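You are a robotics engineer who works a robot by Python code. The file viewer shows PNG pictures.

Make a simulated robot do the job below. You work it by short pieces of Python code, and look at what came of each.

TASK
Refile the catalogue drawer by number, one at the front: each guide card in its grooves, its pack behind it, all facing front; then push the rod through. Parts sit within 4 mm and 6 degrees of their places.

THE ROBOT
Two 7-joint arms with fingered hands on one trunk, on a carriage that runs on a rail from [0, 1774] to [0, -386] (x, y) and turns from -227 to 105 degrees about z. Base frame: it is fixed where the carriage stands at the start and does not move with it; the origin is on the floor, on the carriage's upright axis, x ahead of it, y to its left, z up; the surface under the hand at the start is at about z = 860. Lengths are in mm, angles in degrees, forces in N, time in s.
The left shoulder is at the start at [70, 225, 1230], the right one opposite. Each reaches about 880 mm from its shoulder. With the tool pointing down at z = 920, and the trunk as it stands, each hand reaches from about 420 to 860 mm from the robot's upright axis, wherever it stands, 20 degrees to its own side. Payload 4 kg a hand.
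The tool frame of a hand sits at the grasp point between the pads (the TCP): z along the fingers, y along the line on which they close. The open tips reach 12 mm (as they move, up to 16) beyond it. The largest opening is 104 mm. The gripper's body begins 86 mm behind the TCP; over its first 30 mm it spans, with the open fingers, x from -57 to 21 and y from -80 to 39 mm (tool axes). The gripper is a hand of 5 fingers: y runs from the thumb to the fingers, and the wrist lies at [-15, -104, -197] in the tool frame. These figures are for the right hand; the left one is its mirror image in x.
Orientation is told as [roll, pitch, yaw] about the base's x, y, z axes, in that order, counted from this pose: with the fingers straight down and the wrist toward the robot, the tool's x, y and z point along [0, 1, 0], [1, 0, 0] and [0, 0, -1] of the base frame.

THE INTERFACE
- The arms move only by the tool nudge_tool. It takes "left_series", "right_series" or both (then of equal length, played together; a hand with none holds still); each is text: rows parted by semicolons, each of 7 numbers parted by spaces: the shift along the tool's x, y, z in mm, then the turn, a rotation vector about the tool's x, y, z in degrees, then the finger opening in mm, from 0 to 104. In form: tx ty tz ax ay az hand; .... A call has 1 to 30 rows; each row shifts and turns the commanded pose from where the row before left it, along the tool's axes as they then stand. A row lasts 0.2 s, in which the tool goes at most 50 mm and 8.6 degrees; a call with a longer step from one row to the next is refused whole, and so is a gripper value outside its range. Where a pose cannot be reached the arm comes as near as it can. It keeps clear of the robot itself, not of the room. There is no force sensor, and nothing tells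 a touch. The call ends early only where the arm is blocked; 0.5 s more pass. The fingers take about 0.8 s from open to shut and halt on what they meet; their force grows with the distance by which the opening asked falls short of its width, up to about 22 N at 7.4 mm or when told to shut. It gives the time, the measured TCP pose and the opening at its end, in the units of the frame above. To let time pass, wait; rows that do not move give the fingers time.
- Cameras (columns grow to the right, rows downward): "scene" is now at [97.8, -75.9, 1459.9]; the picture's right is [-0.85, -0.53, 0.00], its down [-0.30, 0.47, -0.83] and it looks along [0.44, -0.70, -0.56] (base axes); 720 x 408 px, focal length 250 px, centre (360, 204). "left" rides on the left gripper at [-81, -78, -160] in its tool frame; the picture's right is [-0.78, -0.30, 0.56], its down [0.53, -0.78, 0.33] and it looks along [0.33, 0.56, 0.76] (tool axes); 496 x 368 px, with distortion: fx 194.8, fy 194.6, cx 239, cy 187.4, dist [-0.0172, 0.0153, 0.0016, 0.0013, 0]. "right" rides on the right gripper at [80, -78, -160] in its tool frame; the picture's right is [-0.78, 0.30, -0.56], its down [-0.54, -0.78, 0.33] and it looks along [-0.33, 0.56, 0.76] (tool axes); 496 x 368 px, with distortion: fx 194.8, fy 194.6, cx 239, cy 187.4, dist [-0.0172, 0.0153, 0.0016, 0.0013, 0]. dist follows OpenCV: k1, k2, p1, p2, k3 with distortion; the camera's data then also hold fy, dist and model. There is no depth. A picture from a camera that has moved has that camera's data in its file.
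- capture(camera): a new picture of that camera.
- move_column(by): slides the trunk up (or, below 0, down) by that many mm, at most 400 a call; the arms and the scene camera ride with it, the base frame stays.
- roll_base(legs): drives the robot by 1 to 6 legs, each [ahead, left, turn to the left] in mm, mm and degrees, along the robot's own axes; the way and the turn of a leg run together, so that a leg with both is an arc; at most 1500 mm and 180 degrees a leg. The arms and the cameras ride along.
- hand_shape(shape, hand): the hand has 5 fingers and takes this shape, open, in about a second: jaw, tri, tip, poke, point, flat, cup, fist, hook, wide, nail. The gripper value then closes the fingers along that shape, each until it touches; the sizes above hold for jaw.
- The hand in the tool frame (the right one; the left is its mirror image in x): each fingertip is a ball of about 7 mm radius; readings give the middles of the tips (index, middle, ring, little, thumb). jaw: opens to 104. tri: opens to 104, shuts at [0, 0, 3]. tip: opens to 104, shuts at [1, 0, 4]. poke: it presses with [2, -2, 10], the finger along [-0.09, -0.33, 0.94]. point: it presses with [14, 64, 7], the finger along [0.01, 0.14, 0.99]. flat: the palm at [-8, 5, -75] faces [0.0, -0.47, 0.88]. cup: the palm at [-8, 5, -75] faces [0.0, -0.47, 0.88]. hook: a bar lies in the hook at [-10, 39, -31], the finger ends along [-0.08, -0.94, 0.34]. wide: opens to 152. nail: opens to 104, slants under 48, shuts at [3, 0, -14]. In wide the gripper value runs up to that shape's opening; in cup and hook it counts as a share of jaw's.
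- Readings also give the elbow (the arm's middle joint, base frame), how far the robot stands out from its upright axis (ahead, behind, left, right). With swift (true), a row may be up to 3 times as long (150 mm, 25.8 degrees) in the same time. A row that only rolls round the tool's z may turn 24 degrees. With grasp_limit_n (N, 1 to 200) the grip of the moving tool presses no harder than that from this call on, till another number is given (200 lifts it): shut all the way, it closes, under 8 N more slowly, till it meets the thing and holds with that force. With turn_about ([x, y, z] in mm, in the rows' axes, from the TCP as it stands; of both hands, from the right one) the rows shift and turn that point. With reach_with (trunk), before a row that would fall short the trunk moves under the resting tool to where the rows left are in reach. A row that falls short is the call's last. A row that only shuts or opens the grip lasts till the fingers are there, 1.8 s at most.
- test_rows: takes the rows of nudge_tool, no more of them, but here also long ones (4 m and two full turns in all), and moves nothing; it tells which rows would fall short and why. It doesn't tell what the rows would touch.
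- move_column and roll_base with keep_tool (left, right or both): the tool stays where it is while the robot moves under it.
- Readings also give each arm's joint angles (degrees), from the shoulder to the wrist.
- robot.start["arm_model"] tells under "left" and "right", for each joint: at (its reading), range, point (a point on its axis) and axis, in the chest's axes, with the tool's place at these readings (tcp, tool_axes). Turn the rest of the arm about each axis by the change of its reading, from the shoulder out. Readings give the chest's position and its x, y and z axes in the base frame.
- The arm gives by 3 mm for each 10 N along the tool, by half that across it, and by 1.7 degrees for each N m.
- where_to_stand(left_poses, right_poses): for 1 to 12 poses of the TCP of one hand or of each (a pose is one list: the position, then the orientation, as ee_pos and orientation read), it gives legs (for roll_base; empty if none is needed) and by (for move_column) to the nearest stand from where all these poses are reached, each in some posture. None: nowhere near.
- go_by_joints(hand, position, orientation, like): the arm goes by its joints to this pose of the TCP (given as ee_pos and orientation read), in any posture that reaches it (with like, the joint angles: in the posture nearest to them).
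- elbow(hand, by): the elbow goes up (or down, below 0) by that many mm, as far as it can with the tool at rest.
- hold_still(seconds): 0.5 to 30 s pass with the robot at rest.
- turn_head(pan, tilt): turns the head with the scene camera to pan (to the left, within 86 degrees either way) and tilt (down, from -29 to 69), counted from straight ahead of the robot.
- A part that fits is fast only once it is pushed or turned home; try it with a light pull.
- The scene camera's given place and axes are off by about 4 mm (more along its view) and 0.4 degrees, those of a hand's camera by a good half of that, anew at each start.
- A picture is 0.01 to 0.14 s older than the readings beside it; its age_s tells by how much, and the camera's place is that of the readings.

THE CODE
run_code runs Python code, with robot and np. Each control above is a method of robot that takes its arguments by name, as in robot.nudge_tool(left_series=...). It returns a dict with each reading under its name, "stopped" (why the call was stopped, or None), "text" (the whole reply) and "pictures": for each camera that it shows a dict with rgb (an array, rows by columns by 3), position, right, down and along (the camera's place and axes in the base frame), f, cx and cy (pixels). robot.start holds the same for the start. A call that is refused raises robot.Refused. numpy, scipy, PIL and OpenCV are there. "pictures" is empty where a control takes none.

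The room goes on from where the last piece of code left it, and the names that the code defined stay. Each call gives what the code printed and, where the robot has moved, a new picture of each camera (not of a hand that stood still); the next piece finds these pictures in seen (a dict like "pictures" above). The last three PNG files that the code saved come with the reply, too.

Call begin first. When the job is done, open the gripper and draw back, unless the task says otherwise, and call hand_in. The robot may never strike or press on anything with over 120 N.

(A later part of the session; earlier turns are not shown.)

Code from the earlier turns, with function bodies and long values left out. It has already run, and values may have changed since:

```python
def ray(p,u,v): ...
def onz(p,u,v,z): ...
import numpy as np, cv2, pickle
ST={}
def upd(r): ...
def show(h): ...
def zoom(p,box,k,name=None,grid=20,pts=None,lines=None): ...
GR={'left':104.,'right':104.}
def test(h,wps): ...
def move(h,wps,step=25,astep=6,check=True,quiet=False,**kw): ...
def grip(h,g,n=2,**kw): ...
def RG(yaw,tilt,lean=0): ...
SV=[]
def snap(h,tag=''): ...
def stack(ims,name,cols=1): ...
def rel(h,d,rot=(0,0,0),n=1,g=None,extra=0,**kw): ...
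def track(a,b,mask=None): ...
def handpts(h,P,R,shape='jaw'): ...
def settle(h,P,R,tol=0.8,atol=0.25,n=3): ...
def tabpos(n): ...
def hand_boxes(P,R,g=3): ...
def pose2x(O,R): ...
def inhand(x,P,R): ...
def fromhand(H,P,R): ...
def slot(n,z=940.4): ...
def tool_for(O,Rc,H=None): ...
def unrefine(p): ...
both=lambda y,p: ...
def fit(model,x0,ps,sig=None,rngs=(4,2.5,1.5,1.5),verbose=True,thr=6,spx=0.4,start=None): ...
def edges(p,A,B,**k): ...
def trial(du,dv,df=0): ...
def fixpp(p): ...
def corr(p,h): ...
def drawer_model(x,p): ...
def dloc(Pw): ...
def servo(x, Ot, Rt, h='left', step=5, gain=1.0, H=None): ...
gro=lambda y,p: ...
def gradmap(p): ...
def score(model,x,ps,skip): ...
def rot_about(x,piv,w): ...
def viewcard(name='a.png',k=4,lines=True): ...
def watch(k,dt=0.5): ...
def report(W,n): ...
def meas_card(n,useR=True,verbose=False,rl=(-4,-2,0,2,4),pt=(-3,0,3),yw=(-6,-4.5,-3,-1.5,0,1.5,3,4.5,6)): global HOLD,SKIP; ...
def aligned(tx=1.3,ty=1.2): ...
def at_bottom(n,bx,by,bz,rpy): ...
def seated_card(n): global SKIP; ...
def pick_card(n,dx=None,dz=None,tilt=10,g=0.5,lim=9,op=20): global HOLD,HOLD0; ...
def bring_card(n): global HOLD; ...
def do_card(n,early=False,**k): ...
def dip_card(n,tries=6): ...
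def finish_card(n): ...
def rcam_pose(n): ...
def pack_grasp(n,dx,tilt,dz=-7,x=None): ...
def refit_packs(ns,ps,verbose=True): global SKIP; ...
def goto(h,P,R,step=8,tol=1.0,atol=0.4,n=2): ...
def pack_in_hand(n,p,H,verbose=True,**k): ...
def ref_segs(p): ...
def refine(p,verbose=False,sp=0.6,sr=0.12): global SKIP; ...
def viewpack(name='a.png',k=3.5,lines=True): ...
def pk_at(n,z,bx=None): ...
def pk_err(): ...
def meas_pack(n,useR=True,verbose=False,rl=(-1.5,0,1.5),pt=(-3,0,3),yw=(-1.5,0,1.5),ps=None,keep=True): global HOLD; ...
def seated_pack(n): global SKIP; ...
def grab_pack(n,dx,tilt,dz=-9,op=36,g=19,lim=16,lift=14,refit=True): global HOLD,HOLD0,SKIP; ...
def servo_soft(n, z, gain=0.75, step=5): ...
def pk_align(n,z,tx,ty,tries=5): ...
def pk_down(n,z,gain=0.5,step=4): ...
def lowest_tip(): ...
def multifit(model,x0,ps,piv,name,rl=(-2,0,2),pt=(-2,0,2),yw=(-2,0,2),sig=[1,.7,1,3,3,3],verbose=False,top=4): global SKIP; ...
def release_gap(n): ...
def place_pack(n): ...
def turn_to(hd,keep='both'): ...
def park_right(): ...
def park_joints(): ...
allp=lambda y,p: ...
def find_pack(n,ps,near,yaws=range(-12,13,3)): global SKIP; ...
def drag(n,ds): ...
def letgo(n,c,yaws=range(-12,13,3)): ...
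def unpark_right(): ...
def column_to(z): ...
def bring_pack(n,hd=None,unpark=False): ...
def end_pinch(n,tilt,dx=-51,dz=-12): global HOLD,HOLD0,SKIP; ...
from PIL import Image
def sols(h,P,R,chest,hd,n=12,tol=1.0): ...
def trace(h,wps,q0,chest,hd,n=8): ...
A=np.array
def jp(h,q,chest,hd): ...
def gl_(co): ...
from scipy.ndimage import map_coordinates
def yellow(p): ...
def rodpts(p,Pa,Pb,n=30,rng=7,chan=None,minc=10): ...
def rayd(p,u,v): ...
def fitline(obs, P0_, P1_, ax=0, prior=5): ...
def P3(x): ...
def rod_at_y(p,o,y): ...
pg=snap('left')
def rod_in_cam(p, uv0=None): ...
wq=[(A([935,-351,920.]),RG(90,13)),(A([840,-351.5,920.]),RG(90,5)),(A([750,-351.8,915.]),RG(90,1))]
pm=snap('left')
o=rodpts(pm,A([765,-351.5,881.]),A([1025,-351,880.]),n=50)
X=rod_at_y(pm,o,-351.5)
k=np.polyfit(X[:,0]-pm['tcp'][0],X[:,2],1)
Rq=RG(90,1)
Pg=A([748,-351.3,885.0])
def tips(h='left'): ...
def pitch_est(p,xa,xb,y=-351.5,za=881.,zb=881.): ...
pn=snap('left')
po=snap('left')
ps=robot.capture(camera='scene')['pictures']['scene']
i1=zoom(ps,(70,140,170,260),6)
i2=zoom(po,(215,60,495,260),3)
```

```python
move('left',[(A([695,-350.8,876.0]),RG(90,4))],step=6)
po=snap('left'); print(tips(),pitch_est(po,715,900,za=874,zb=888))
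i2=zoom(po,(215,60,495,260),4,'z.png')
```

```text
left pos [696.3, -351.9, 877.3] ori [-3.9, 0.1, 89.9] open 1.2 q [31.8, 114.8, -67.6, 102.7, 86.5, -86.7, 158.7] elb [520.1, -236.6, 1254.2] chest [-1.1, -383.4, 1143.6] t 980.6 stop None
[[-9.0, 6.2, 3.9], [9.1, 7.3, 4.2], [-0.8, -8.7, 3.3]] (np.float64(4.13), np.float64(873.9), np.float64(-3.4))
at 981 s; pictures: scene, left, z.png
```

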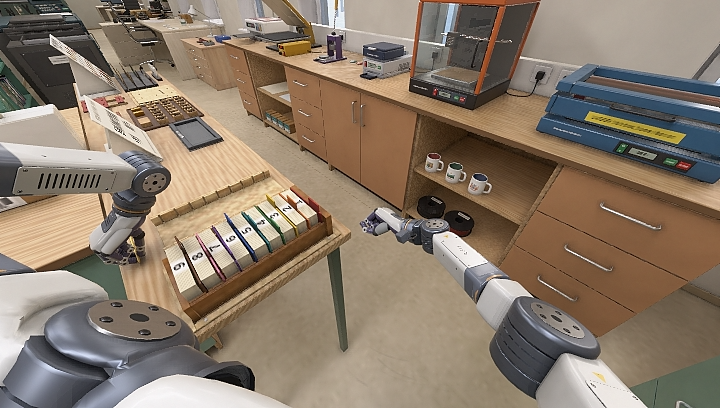

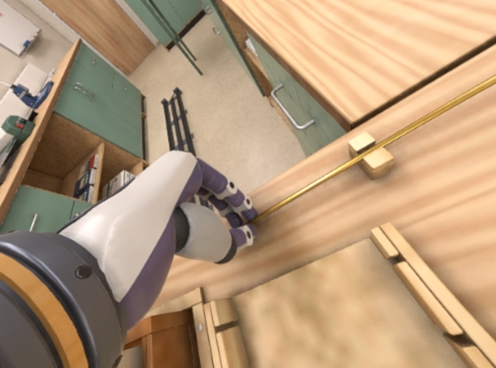

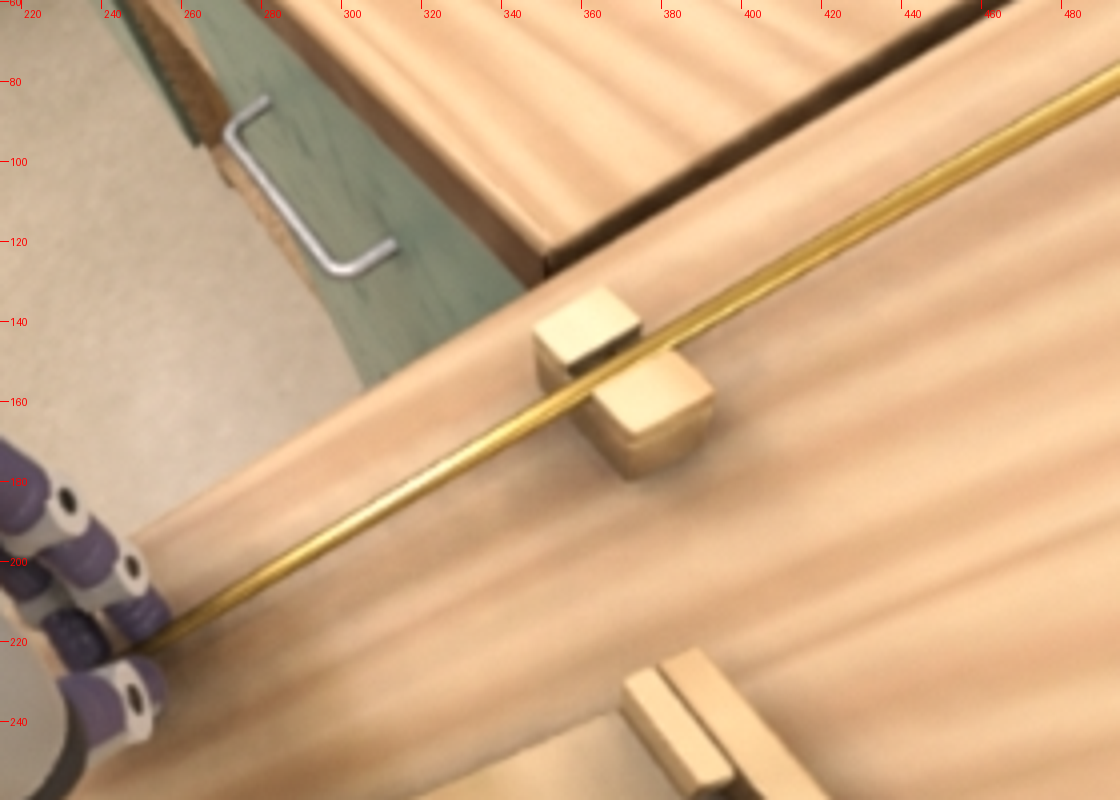

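```python
move('left',[(A([675,-350.8,878.0]),RG(90,3)),(A([655,-350.8,888.0]),RG(90,-1)),(A([645,-350.8,899.5]),RG(90,-4.5))],step=6,astep=1.5)
po=snap('left'); print(tips(),pitch_est(po,665,860,za=893,zb=877))
i2=zoom(po,(215,60,495,260),4,'z.png')
```

```text
left pos [645.6, -351.1, 898.1] ori [4.3, 0.1, 90.2] open 0.6 q [32.9, 118.8, -66.4, 108.4, 94.3, -91.2, 155.6] elb [507.0, -227.3, 1267.8] chest [-1.0, -383.5, 1143.6] t 983.2 stop None
[[-9.0, 6.2, 3.9], [9.1, 7.3, 4.2], [-0.2, -9.5, 3.6]] (np.float64(-3.77), np.float64(892.2), np.float64(-5.9))
at 983 s; pictures: scene, left, z.png
```

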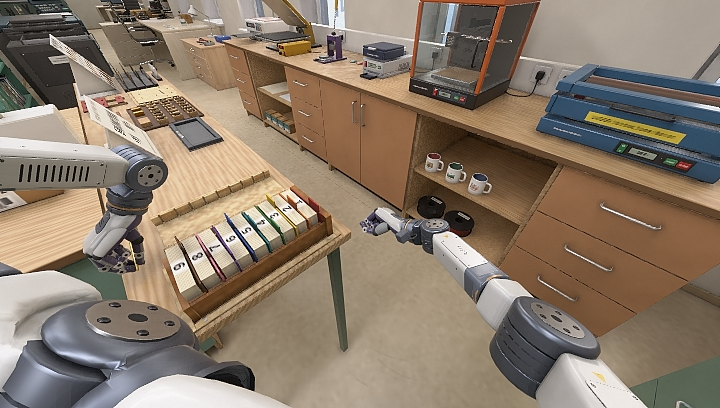

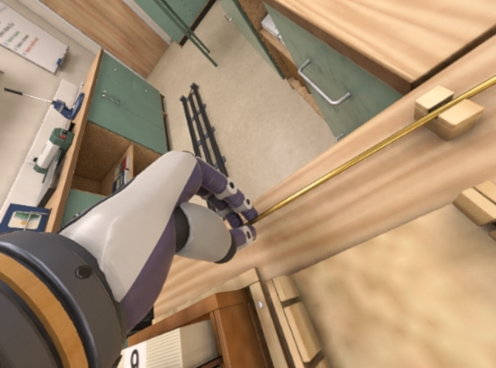

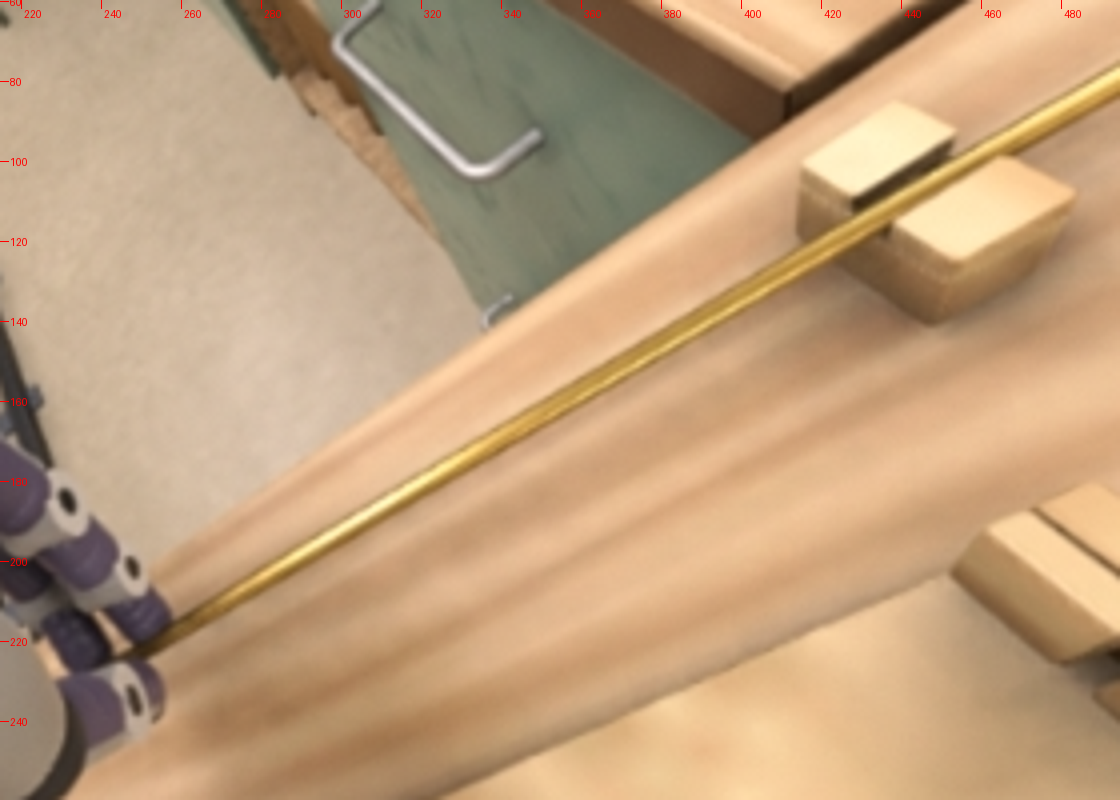

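```python
def release(to=20):
    seq=[5,5,5,8.2,8.2,11.5,15,to]
    upd(robot.nudge_tool(left_series=';'.join('0 0 0 0 0 0 %g'%g for g in seq))); GR['left']=to
rel('left',[0,0,1.5],n=1)
release(22)
po=snap('left'); print(tips(),pitch_est(po,665,860,za=893,zb=877))
move('left',[(A([648,-351,935.]),RG(90,-2)),(A([780,-351,930.]),RG(90,0)),(A([865,-351,912.]),RG(90,-3))],step=15)
pq=snap('left')
Image.fromarray(pq['rgb']).resize((992,736),Image.LANCZOS).save('l.png')
zoom(pq,(215,130,415,290),5,'z.png')
```

```text
[[-9.6, 18.5, 3.3], [8.9, 18.3, 4.2], [0.3, -18.5, 3.8]] (np.float64(-4.91), np.float64(898.1), np.float64(-1.7))
left pos [865.7, -350.4, 912.6] ori [3.1, 0.0, 90.3] open 20.9 q [35.6, 84.3, -31.8, 41.4, 51.5, -107.9, 111.9] elb [569.7, -323.8, 1117.1] chest [-0.2, -383.7, 1143.9] t 990.3 stop None
at 990 s; pictures: scene, left, l.png, z.png
```

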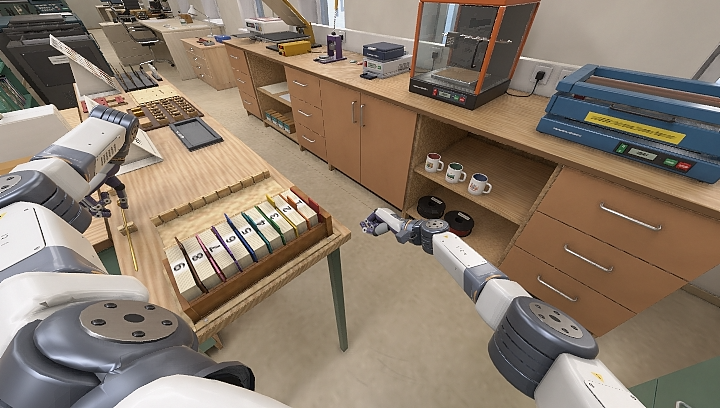

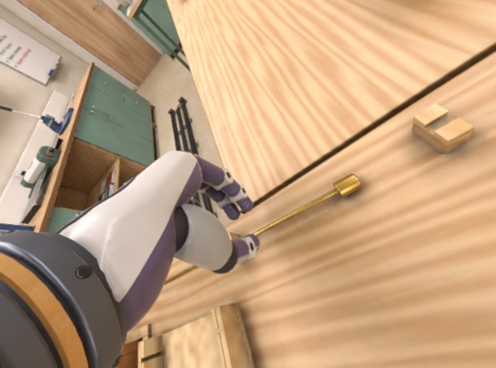

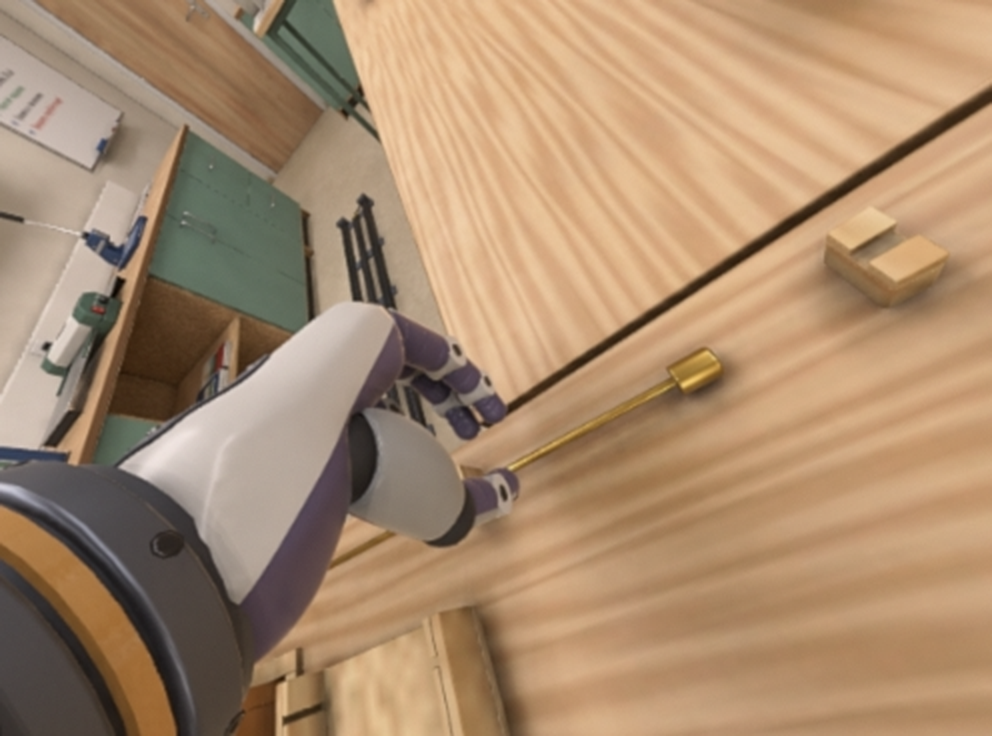

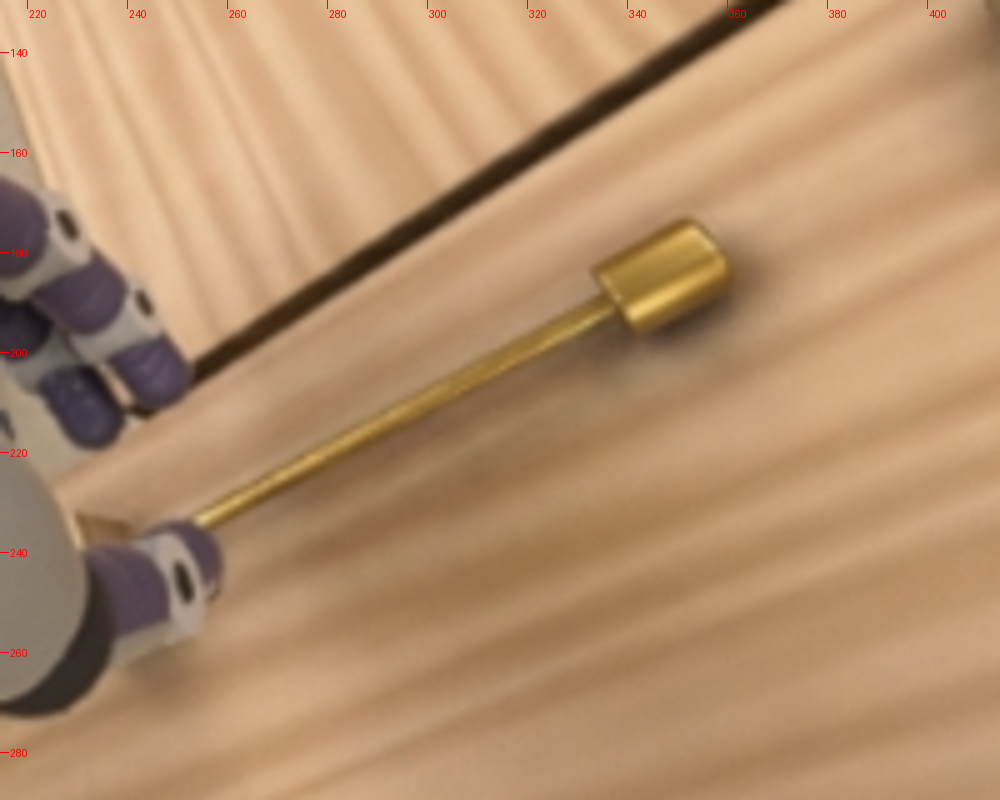

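```python
Kin=onz(pq,338.3,189.8,868.2); Kout=onz(pq,356.5,179.3,866.5); print(np.round(Kin,1),np.round(Kout,1))
print('far block corner check',np.round([onz(pq,u/2-.25,v/2-.25,881.5) for u,v in ((827,238),(873,206),(948,254),(893,286))],1))
def rodz(x,Kin): return Kin[2]+(879.8-Kin[2])*(Kin[0]-x)/(Kin[0]-829)
def measure_rod(p,Kin,x0=None):
    x0=p['tcp'][0]+12 if x0 is None else x0
    o=rodpts(p,A([x0,-352,rodz(x0,Kin)]),A([Kin[0]-8,Kin[1],Kin[2]+.7]),n=30,rng=8); X=[]
    for u,v in o[:,:2]:
        z_=875
        for _ in range(4): Q=onz(p,u,v,z_); z_=rodz(Q[0],Kin)
        X.append(Q)
    X=A(X); return np.polyfit(X[:,0],X[:,1],1)
ky=measure_rod(pq,Kin); print(np.degrees(ky[0]),np.polyval(ky,[821,865,958]), 'slope',np.degrees(np.arctan((879.8-Kin[2])/(Kin[0]-829))))
```

```text
[ 956.5 -352.6  868.2] [ 974.9 -351.9  866.5]
far block corner check [[1033.9 -336.8  881.5]
 [1051.  -335.4  881.5]
 [1050.  -365.8  881.5]
 [1033.7 -366.7  881.5]]
0.22493592046298802 [-352.85 -352.68 -352.32] slope 5.198314916480538
at 990 s; pictures: none, as the robot has not moved
```

```python
def rod_tool(p,d0=15,d1=85,guess=None):
    # rod line in the tool frame from the left picture: returns plane normal (tool), and image v at u=250,330
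    P_,R_=p['tcp'],p['R']
    a,d=(A([0,-0.5,3.]),A([1,0,0.])) if guess is None else guess
    o=rodpts(p,P_+R_@(a-d*d0),P_+R_@(a-d*d1),n=30,rng=10)
    k=np.polyfit(o[:,0],o[:,1],1); res_=o[:,1]-np.polyval(k,o[:,0]); o=o[np.abs(res_)<max(0.6,2*res_.std())]; k=np.polyfit(o[:,0],o[:,1],1)
    c=R_.T@(p['position']-P_); D=A([R_.T@ray(p,u,v) for u,v in o[:,:2]])
    X=c+D*((-0.5-c[1])/D[:,1])[:,None]; kk=np.polyfit(X[:,0],X[:,2],1)
    return o,np.round([np.polyval(k,250),np.polyval(k,330),kk[1],np.degrees(np.arctan(kk[0]))],2)
for p in (pg,pn,po): print(rod_tool(p)[1])
xg=863; Rq=RG(90,-5); Pg=A([xg,-352.2,rodz(xg,Kin)+4.4])
move('left',[(Pg+A([0,0,9]),Rq,20)],step=10); goto('left',Pg,Rq,step=4,tol=0.7,atol=0.3); show('left')
grip('left',9,n=2); p1=snap('left'); print('open',rod_tool(p1)[1])
grip('left',0,n=5,grasp_limit_n=7.5); p2=snap('left'); print('shut',rod_tool(p2)[1],tips())
i1=zoom(p1,(215,150,385,260),5); i2=zoom(p2,(215,150,385,260),5); stack([i1,i2],'z.png')
```

```text
[222.6  184.97   3.76 -12.7 ]
[222.99 172.31   8.99   4.05]
[221.66 177.8    0.44  -4.3 ]
left pos [861.4, -349.9, 889.1] ori [5.0, 0.0, 89.9] open 20.2 q [34.3, 82.6, -32.2, 39.4, 52.5, -106.5, 111.0] elb [569.0, -326.6, 1108.7] chest [-0.1, -383.7, 1143.9] t 991.4 stop None
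left pos [861.7, -352.7, 881.8] ori [4.8, 0.1, 89.8] open 20.2 q [34.1, 81.6, -32.1, 38.7, 52.1, -105.7, 111.3] elb [569.3, -330.9, 1105.0] chest [-0.3, -383.5, 1143.9] t 993.4 stop None
open [221.43 175.81   2.69  -2.14]
shut [222.13 178.09   3.95  -3.97] [[-9.5, 7.7, 4.4], [8.7, 7.9, 4.2], [0.1, -8.4, 3.7]]
at 997 s; pictures: scene, left, z.png
```

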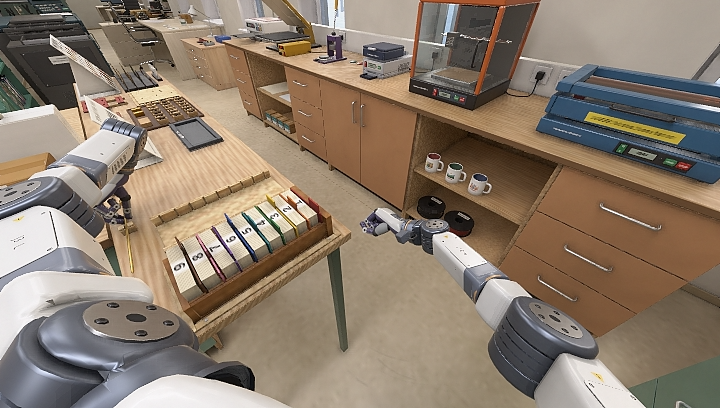

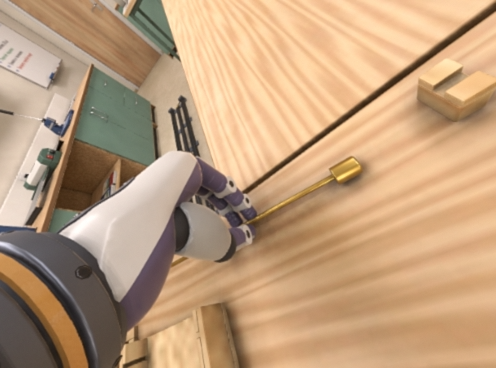

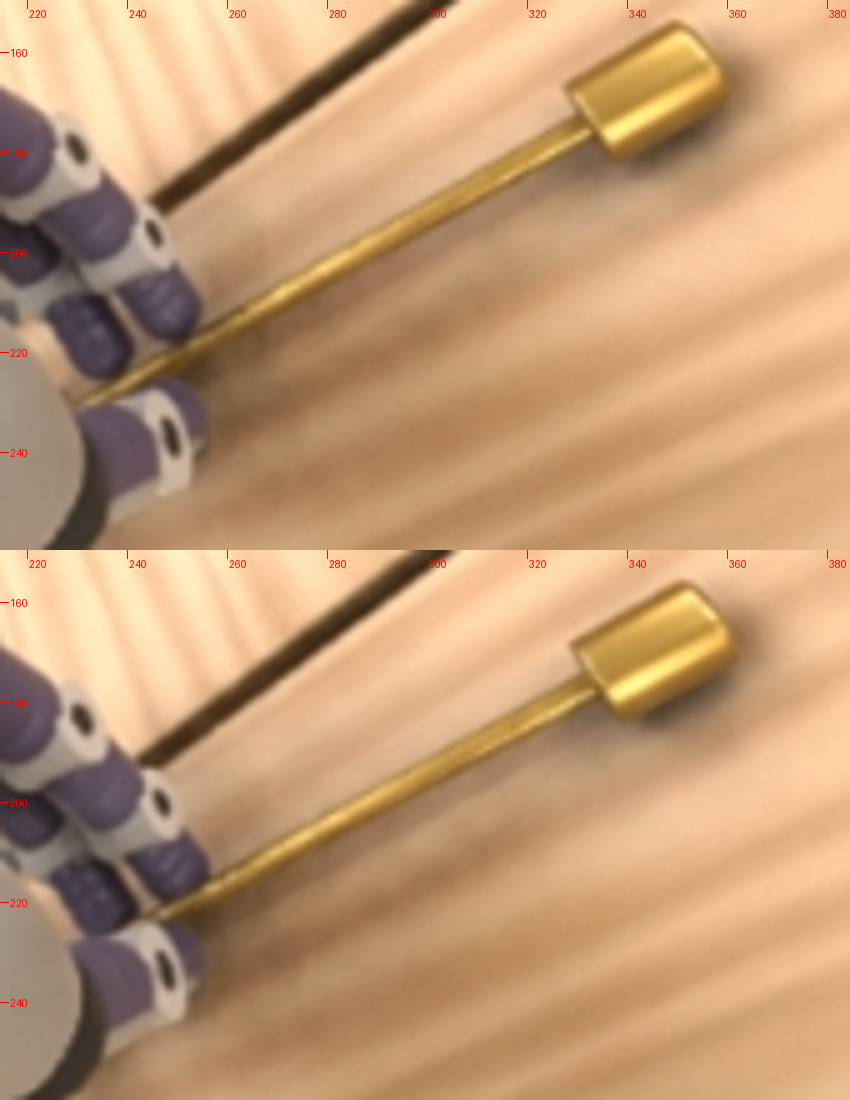

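```python
def knob(p):
    Y=yellow(p); import cv2
    m=(Y>thrY).astype(np.uint8); m[:, :300]=0
    m=cv2.morphologyEx(m,cv2.MORPH_OPEN,cv2.getStructuringElement(cv2.MORPH_ELLIPSE,(9,9)))
    n,lab,st,cen=cv2.connectedComponentsWithStats(m)
    if n<2: return None
    i=1+np.argmin([np.hypot(*(cen[j]-[346,168])) for j in range(1,n)]); return np.round(cen[i],1).tolist(),int(st[i,4])
Y=yellow(p2); print(np.round(Y[168,325:370:3])); thrY=45
print(knob(p2))
rel('left',[0,0,10],n=5); p3=snap('left'); print(rod_tool(p3)[1],tips(),knob(p3))
for i in range(3):
    upd(robot.hold_still(seconds=2)); p4=snap('left'); print(rod_tool(p4)[1],tips(),knob(p4))
i1=zoom(p3,(215,130,385,260),5); i2=zoom(p4,(215,130,385,260),5); stack([i1,i2],'z.png')
```

```text
[21. 23. 51. 51. 51. 54. 54. 54. 57. 59. 51. 49. 49. 26. 25.]
([346.3, 168.8], 369)
[221.6  173.79   4.22   0.59] [[-9.5, 7.7, 4.4], [8.7, 7.9, 4.2], [0.1, -8.4, 3.7]] ([344.0, 165.8], 444)
[221.65 174.45   4.2   -0.18] [[-9.5, 7.7, 4.4], [8.7, 7.9, 4.2], [0.1, -8.4, 3.7]] ([344.6, 164.4], 351)
[221.8  172.48   4.87   2.23] [[-9.5, 7.7, 4.4], [9.2, 6.8, 3.9], [-1.5, -8.3, 2.9]] ([344.2, 163.4], 375)
[221.81 172.53   4.9    2.19] [[-9.5, 7.7, 4.4], [9.2, 6.8, 3.9], [-1.5, -8.3, 2.9]] ([344.0, 164.0], 401)
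at 1004 s; pictures: scene, left, z.png
```

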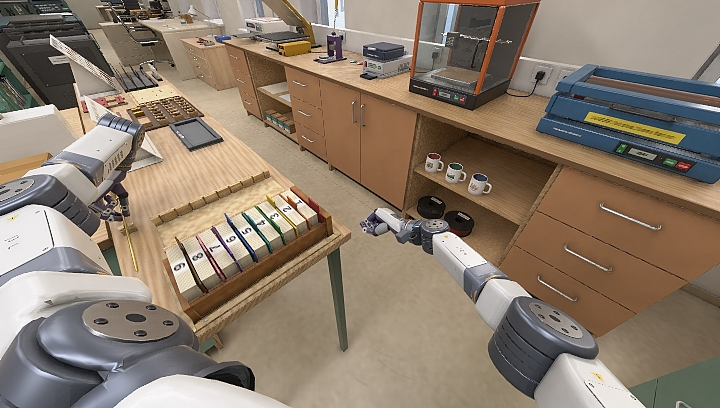

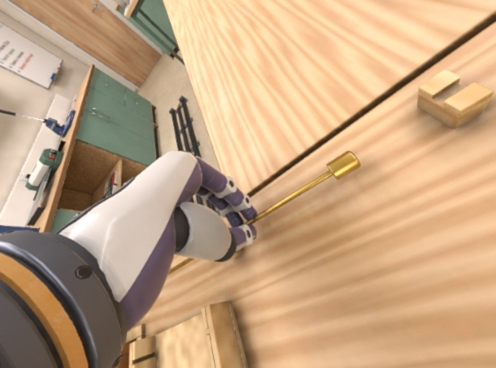

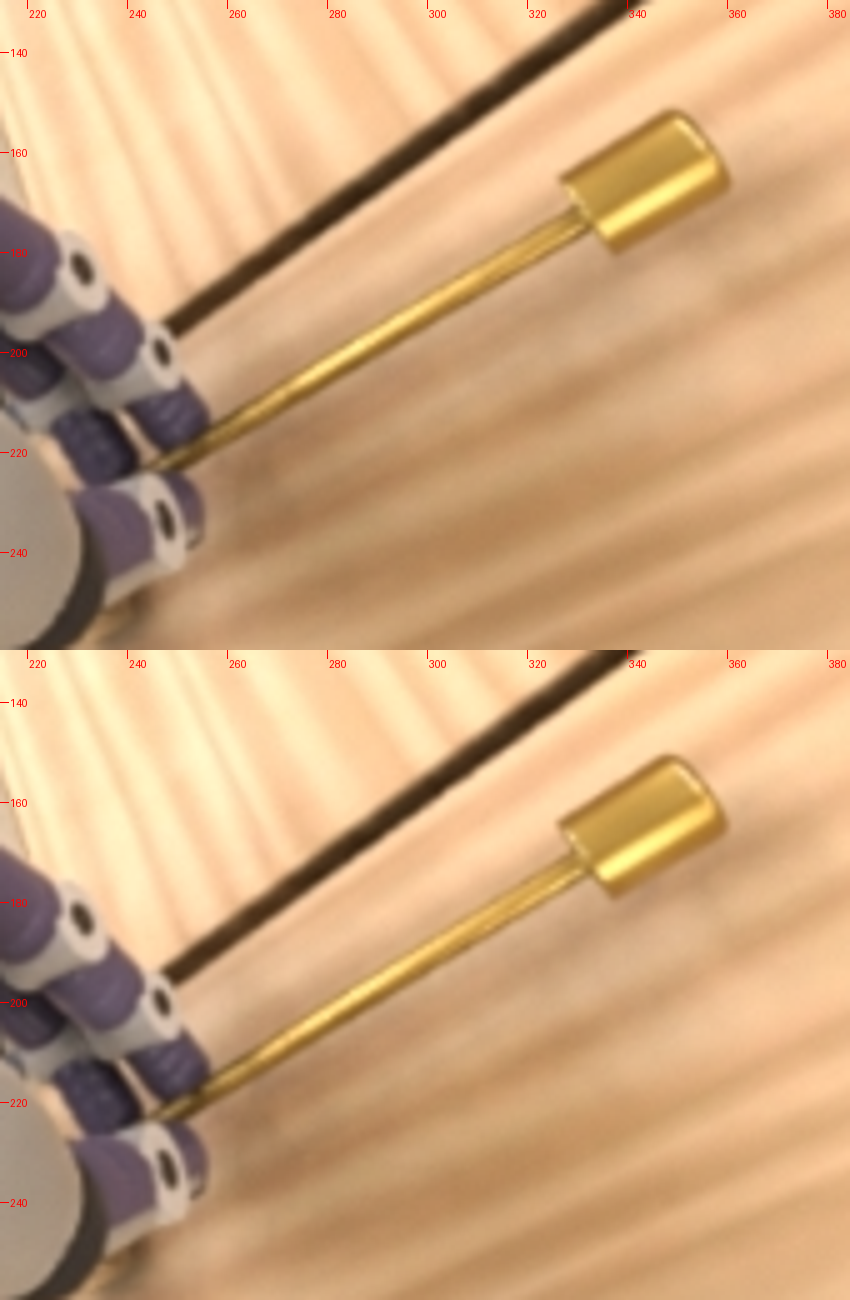

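```python
def scene(): return robot.capture(camera='scene')['pictures']['scene']
def scene_tip(p,box=(115,235,160,300)):
    Y=yellow(p)[box[1]:box[3],box[0]:box[2]]; ys,xs=np.nonzero(Y>42)
    if len(ys)<5: return None
    k=np.polyfit(ys,xs,1); v=ys.max(); return np.round([np.polyval(k,v)+box[0],v+box[1]],1).tolist()
for i in range(10):
    upd(robot.hold_still(seconds=2)); p4=snap('left'); ps=scene(); print(rod_tool(p4)[1],tips(),knob(p4)[0],scene_tip(ps))
i1=zoom(ps,(95,190,165,300),6); i2=zoom(p4,(215,130,385,260),5); stack([i1,i2],'z.png',cols=2)
```

```text
[221.8  172.53   4.86   2.17] [[-9.5, 7.7, 4.4], [9.2, 6.8, 3.9], [-1.5, -8.3, 2.9]] [344.2, 163.5] [136.9, 270.0]
[221.81 172.54   4.88   2.17] [[-9.5, 7.7, 4.4], [9.2, 6.8, 3.9], [-1.5, -8.3, 2.9]] [344.3, 163.4] [136.8, 270.0]
[221.82 172.53   4.91   2.2 ] [[-9.5, 7.7, 4.4], [9.2, 6.8, 3.9], [-1.5, -8.3, 2.9]] [344.1, 162.7] [137.2, 271.0]
[221.85 172.53   4.96   2.23] [[-9.5, 7.7, 4.4], [9.2, 6.8, 3.9], [-1.5, -8.3, 2.9]] [344.2, 163.4] [137.2, 271.0]
[220.91 168.61   3.71   5.14] [[-9.6, 7.9, 3.6], [9.5, 7.2, 2.7], [0.2, -7.7, 2.9]] [340.8, 161.8] [140.3, 265.0]
[221.7  173.44   4.49   1.04] [[-7.9, 7.7, 3.8], [8.9, 7.1, 3.7], [0.2, -7.7, 2.9]] [344.1, 164.3] [134.9, 270.0]
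[221.73 171.07   4.95   3.62] [[-7.9, 7.7, 3.8], [8.9, 7.1, 3.7], [0.2, -7.7, 2.9]] [342.3, 162.3] [138.6, 272.0]
[221.29 169.05   4.18   5.16] [[-7.9, 7.7, 3.8], [8.6, 7.0, 3.6], [0.2, -7.7, 2.9]] [340.2, 161.1] [141.3, 276.0]
[221.19 168.04   4.12   6.02] [[-7.9, 7.7, 3.8], [8.6, 7.0, 3.6], [0.2, -7.7, 2.9]] [337.9, 158.5] [142.4, 275.0]
[221.23 167.96   4.2    6.13] [[-7.9, 7.7, 3.8], [8.6, 7.0, 3.6], [0.2, -7.7, 2.9]] [339.8, 160.5] [142.0, 274.0]
at 1024 s; pictures: scene, z.png
```

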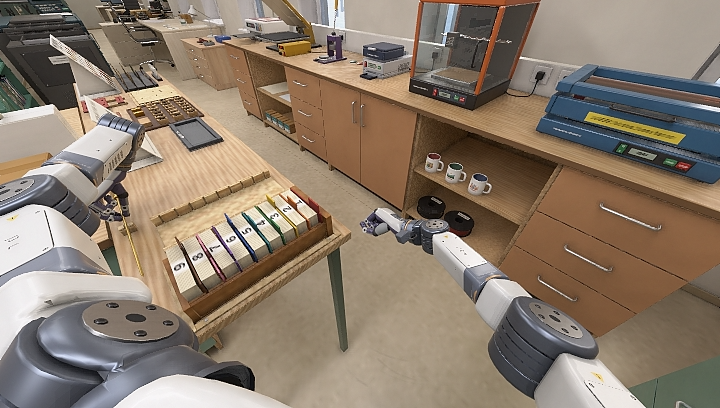

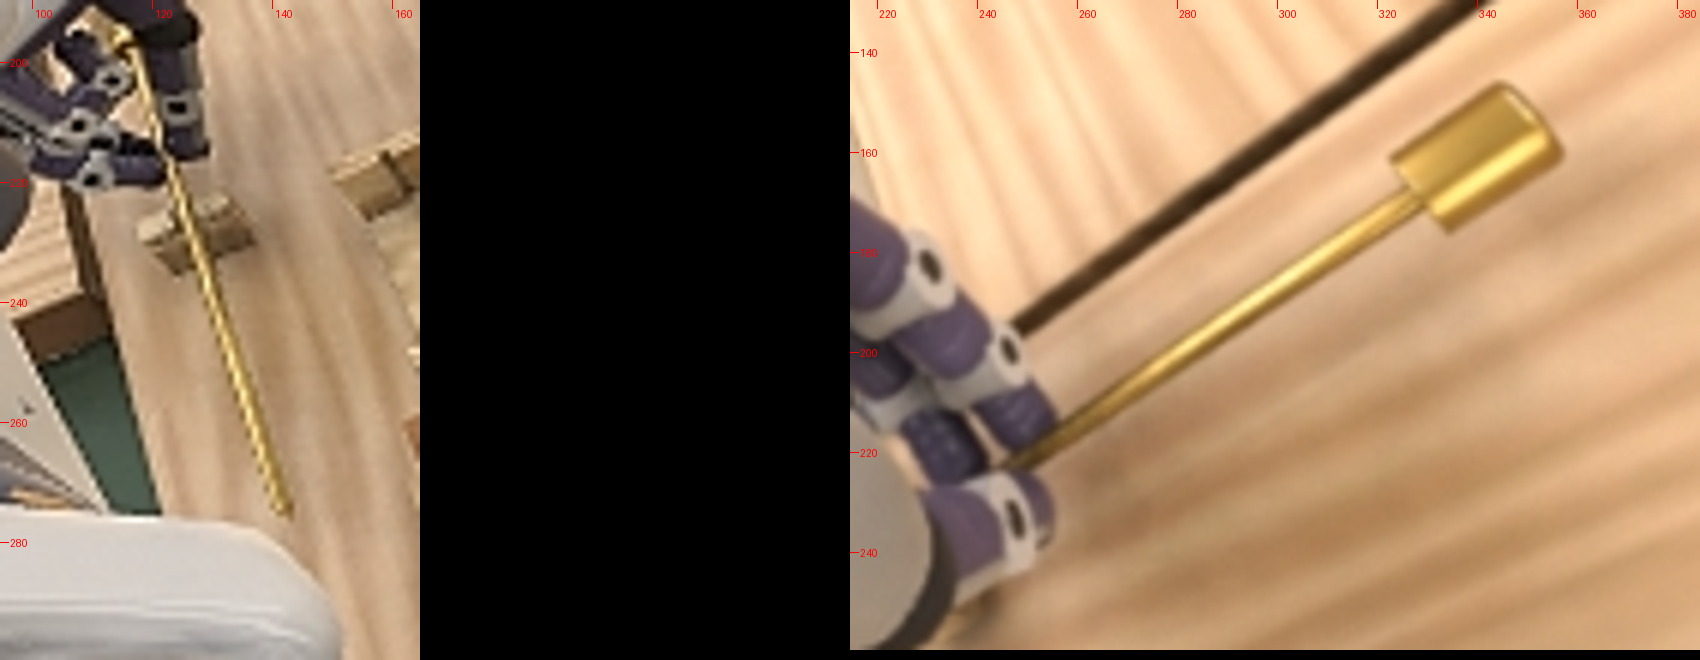

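```python
p4=snap('left'); print(rod_tool(p4)[1]); show('left')
move('left',[(A([861.7,-351.6,887.]),RG(90,-9)),(A([861.7,-351.6,882.]),RG(90,-9.5))],step=3,astep=1.5)
p5=snap('left'); print(rod_tool(p5)[1],tips())
release(20); p6=snap('left'); print(rod_tool(p6)[1])
ps=scene()
i1=zoom(p5,(215,130,385,260),4); i2=zoom(p6,(215,130,385,260),4); i3=zoom(ps,(95,190,165,300),5); stack([i1,i2,i3],'z.png',cols=3)
```

```text
[221.18 168.11   4.07   5.93]
left pos [860.3, -352.7, 892.1] ori [5.0, 0.2, 89.8] open 1.8 q [34.4, 82.5, -31.8, 39.8, 52.1, -106.9, 111.2] elb [568.3, -330.8, 1107.2] chest [-0.2, -383.6, 1143.9] t 1023.9 stop None
left pos [863.2, -352.5, 881.1] ori [9.5, -0.4, 90.3] open 1.6 q [51.7, 74.5, -35.1, 24.1, 36.1, -107.1, 100.6] elb [568.5, -378.1, 1095.1] chest [-0.4, -383.5, 1143.9] t 1025.2 stop None
[221.9  170.34   4.09   4.54] [[-7.9, 7.7, 3.8], [8.6, 7.0, 3.6], [0.2, -7.7, 2.9]]
[221.49 171.     3.21   3.4 ]
at 1027 s; pictures: scene, left
```

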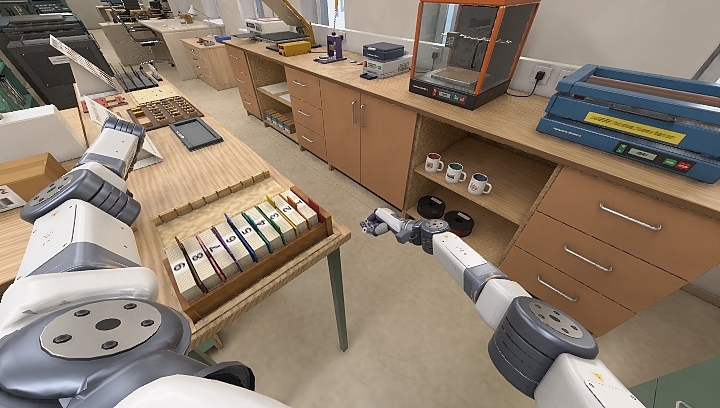

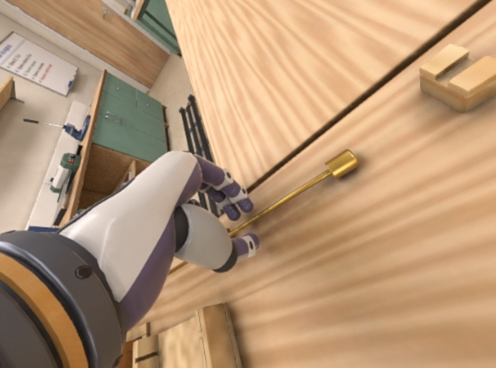

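```python
def knob_meas(p):
    # knob centre and half width by a fit of its silhouette
    from scipy.optimize import minimize
    o,m=rod_tool(p); k=np.polyfit(o[:,0],o[:,1],1); t=A([1,k[0]]); t/=np.linalg.norm(t); nn=A([-t[1],t[0]])
    Y=yellow(p); c0=A([300,np.polyval(k,300)]); ss=np.arange(0,110,.25)
    prof=np.mean([map_coordinates(Y,[c0[1]+ss*t[1]+w*nn[1],c0[0]+ss*t[0]+w*nn[0]],order=1) for w in (-6,-5,5,6)],0)
    lo=np.median(prof[:60]); hi=np.percentile(prof,92); idx=np.nonzero(prof>(lo+hi)/2)[0]
    s0,s1=ss[idx[0]],ss[idx[-1]]; c=c0+t*(s0+s1)/2; ww=np.arange(-16,16.01,.1)
    pw=np.mean([map_coordinates(Y,[c[1]+a*t[1]+ww*nn[1],c[0]+a*t[0]+ww*nn[0]],order=1) for a in np.arange(-6,7)],0)
    lo=min(pw[:15].mean(),pw[-15:].mean()); th=(lo+np.median(pw[110:210]))/2; j=np.nonzero(pw>th)[0]
    return np.round([*c,s1-s0,ww[j[-1]]-ww[j[0]]],1)
for p in (p2,p3,p4,p6): print(knob_meas(p))
xg=854; Rq=RG(90,-5); Pg=A([xg,-352.2,rodz(xg,Kin)+4.4])
move('left',[(Pg+A([3,0,2]),Rq,20)],step=5,astep=2); settle('left',Pg,Rq,tol=0.7,atol=0.3); show('left')
grip('left',9,n=2); p1=snap('left'); print('open',rod_tool(p1)[1],knob_meas(p1))
grip('left',0,n=5,grasp_limit_n=7.5); p2=snap('left'); print('shut',rod_tool(p2)[1],tips(),knob_meas(p2))
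grip('left',0,n=3,grasp_limit_n=15); p2=snap('left'); print('15N',rod_tool(p2)[1],tips(),knob_meas(p2))
def hold_watch(n,dt=1.5,stop=7):
    m0=None
    for i in range(n):
        upd(robot.hold_still(seconds=dt)); p=snap('left'); SV.pop(); m=rod_tool(p)[1]; print(m[2:],tips(),knob_meas(p))
        if m0 is None: m0=m
        if abs(m[3]-m0[3])>stop or abs(m[2]-m0[2])>3: print('abort'); break
    return p
rel('left',[0,0,8],n=4)
p4=hold_watch(12)
zoom(p4,(215,120,395,260),5,'z.png')
```

```text
[345.9 169.4  28.2  19.1]
[344.1 165.4  28.2  19.4]
[340.5 161.1  28.2  19.5]
[342.3 163.2  28.5  20.5]
left pos [857.4, -351.0, 884.5] ori [5.1, 0.1, 90.0] open 20.4 q [29.4, 83.3, -29.8, 41.5, 55.1, -106.3, 113.0] elb [568.9, -323.9, 1109.6] chest [-0.4, -383.5, 1143.9] t 1028.5 stop None
left pos [854.6, -351.6, 882.6] ori [5.2, 0.1, 90.2] open 20.4 q [28.0, 83.7, -29.8, 42.4, 56.6, -106.1, 113.9] elb [567.7, -324.3, 1108.9] chest [-0.4, -383.4, 1143.9] t 1028.9 stop None
open [220.01 171.38   2.55   0.92] [351.7 158.2  29.   19.8]
shut [222.95 179.22   7.82  -4.29] [[-8.4, 7.0, 3.9], [8.7, 7.8, 3.0], [0.5, -7.8, 1.1]] [356.8 164.6  30.   19.7]
15N [223.11 178.95   6.27  -3.65] [[-8.3, 6.6, 4.1], [8.7, 7.8, 3.0], [0.2, -6.7, 1.8]] [356.4 164.4  29.8  19.7]
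[15.67 -3.23] [[-7.5, 3.0, 4.4], [9.2, 2.7, 2.5], [-0.9, -1.4, 0.7]] [358.3 167.8  29.   19. ]
[15.77 -2.78] [[-9.2, 1.3, 4.8], [8.0, 2.5, 3.7], [-0.7, -0.2, 0.8]] [358.2 167.4  29.   19. ]
[15.92 -2.57] [[-9.2, 1.3, 4.8], [8.0, 2.5, 3.7], [-0.7, -0.2, 0.8]] [357.9 167.5  29.   18.9]
[15.78 -2.74] [[-9.2, 1.3, 4.8], [8.0, 2.5, 3.7], [-0.7, -0.2, 0.8]] [358.2 167.4  29.   18.9]
[15.82 -2.85] [[-9.2, 1.3, 4.8], [8.0, 2.5, 3.7], [-0.7, -0.2, 0.8]] [358.2 167.5  29.   19. ]
[15.94 -2.66] [[-9.2, 1.3, 4.8], [8.0, 2.5, 3.7], [-0.7, -0.2, 0.8]] [358.1 167.4  29.   19.2]
[15.85 -2.79] [[-9.2, 1.3, 4.8], [8.0, 2.5, 3.7], [-0.7, -0.2, 0.8]] [358.2 167.5  29.   18.9]
[15.73 -2.82] [[-9.2, 1.3, 4.8], [8.0, 2.5, 3.7], [-0.7, -0.2, 0.8]] [358.2 167.5  29.   19.1]
[15.71 -2.9 ] [[-9.2, 1.3, 4.8], [8.0, 2.5, 3.7], [-0.7, -0.2, 0.8]] [358.2 167.5  29.   19.1]
[15.75 -2.92] [[-9.2, 1.3, 4.8], [8.0, 2.5, 3.7], [-0.7, -0.2, 0.8]] [358.2 167.6  29.   19.1]
[15.79 -2.86] [[-9.2, 1.3, 4.8], [8.0, 2.5, 3.7], [-0.7, -0.2, 0.8]] [358.2 167.5  29.   19. ]
[15.8  -2.94] [[-9.2, 1.3, 4.8], [8.0, 2.5, 3.7], [-0.7, -0.2, 0.8]] [358.2 167.6  29.   19. ]
at 1052 s; pictures: scene, left, z.png
```

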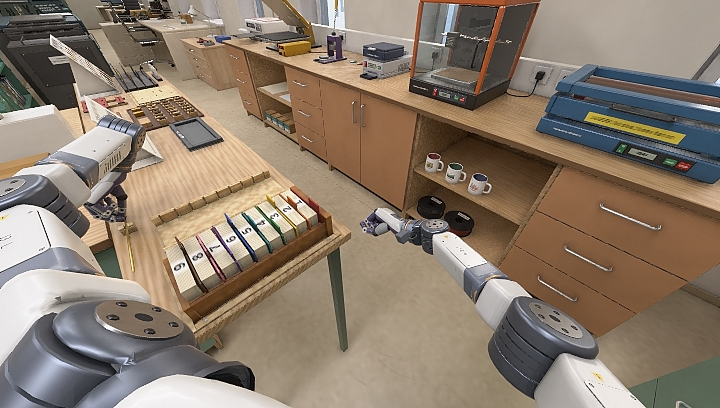

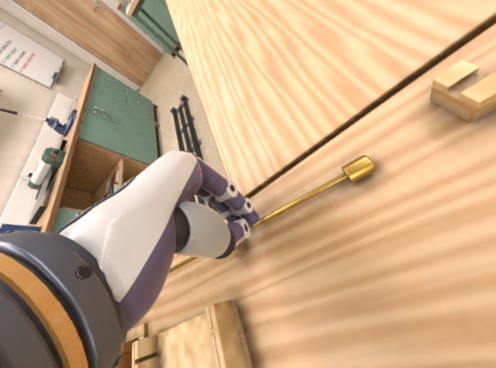

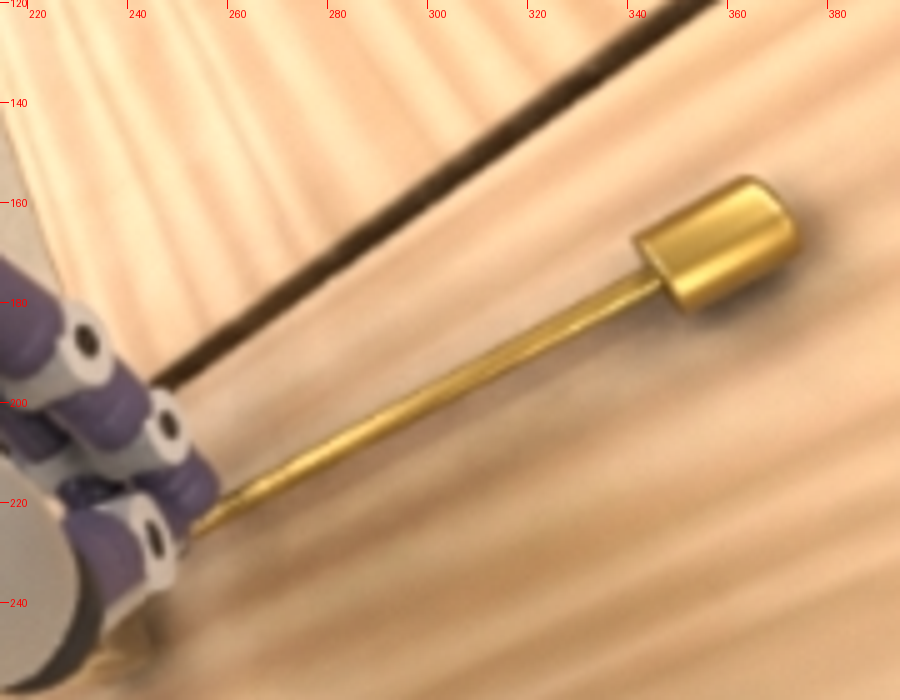

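```python
grip('left',20,n=3,grasp_limit_n=5)
p1=snap('left'); km=knob_meas(p1); Kc=onz(p1,km[0],km[1],867.4); Kin=Kc+A([-9.6,0,0.85]); ky=measure_rod(p1,Kin); print(np.round(Kin,1),np.degrees(ky[0]),np.polyval(ky,[821,855,958]))
xg=Kin[0]-102; yaw_=np.degrees(ky[0]); Rq=RG(90+yaw_,-5); Pg=A([xg,np.polyval(ky,xg)+0.4,rodz(xg,Kin)-2.0]); print(Pg)
goto('left',Pg,Rq,step=4,tol=0.7,atol=0.3); show('left')
grip('left',9,n=2); p1=snap('left'); print('open',rod_tool(p1)[1],knob_meas(p1))
grip('left',0,n=6,grasp_limit_n=5); p2=snap('left'); print('shut',rod_tool(p2)[1],tips(),knob_meas(p2))
p3=hold_watch(3)
i1=zoom(p1,(215,130,385,260),5); i2=zoom(p3,(215,130,385,260),5); stack([i1,i2],'z.png')
```

```text
[ 955.7 -354.4  868.2] -1.6616293261873496 [-350.77 -351.76 -354.74]
[ 853.66 -351.32  875.55]
left pos [854.1, -351.8, 875.3] ori [4.9, 0.3, 88.3] open 20.7 q [23.8, 85.2, -30.4, 44.7, 60.9, -103.4, 114.8] elb [569.5, -314.3, 1113.9] chest [-0.4, -383.5, 1143.9] t 1054.6 stop None
open [218.29 169.48  -1.33   0.61] [352.3 155.9  31.   20.2]
shut [215.27 166.93  -6.87  -0.38] [[-8.9, 3.8, 4.3], [9.5, 4.0, 2.4], [-0.1, -4.4, 3.3]] [352.1 153.6  31.2  20.8]
[-6.73 -0.23] [[-8.9, 3.8, 4.3], [9.5, 4.0, 2.4], [-0.1, -4.4, 3.3]] [352.  153.3  31.2  20.8]
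[-7.05 -0.18] [[-8.9, 3.8, 4.3], [9.5, 4.0, 2.4], [-0.1, -4.4, 3.3]] [352.  153.3  31.2  20.8]
[-7.62  0.75] [[-9.2, 4.5, 4.8], [9.1, 4.0, 5.0], [-1.2, -3.5, 3.0]] [351.3 152.   30.8  20.8]
at 1062 s; pictures: scene, left, z.png
```

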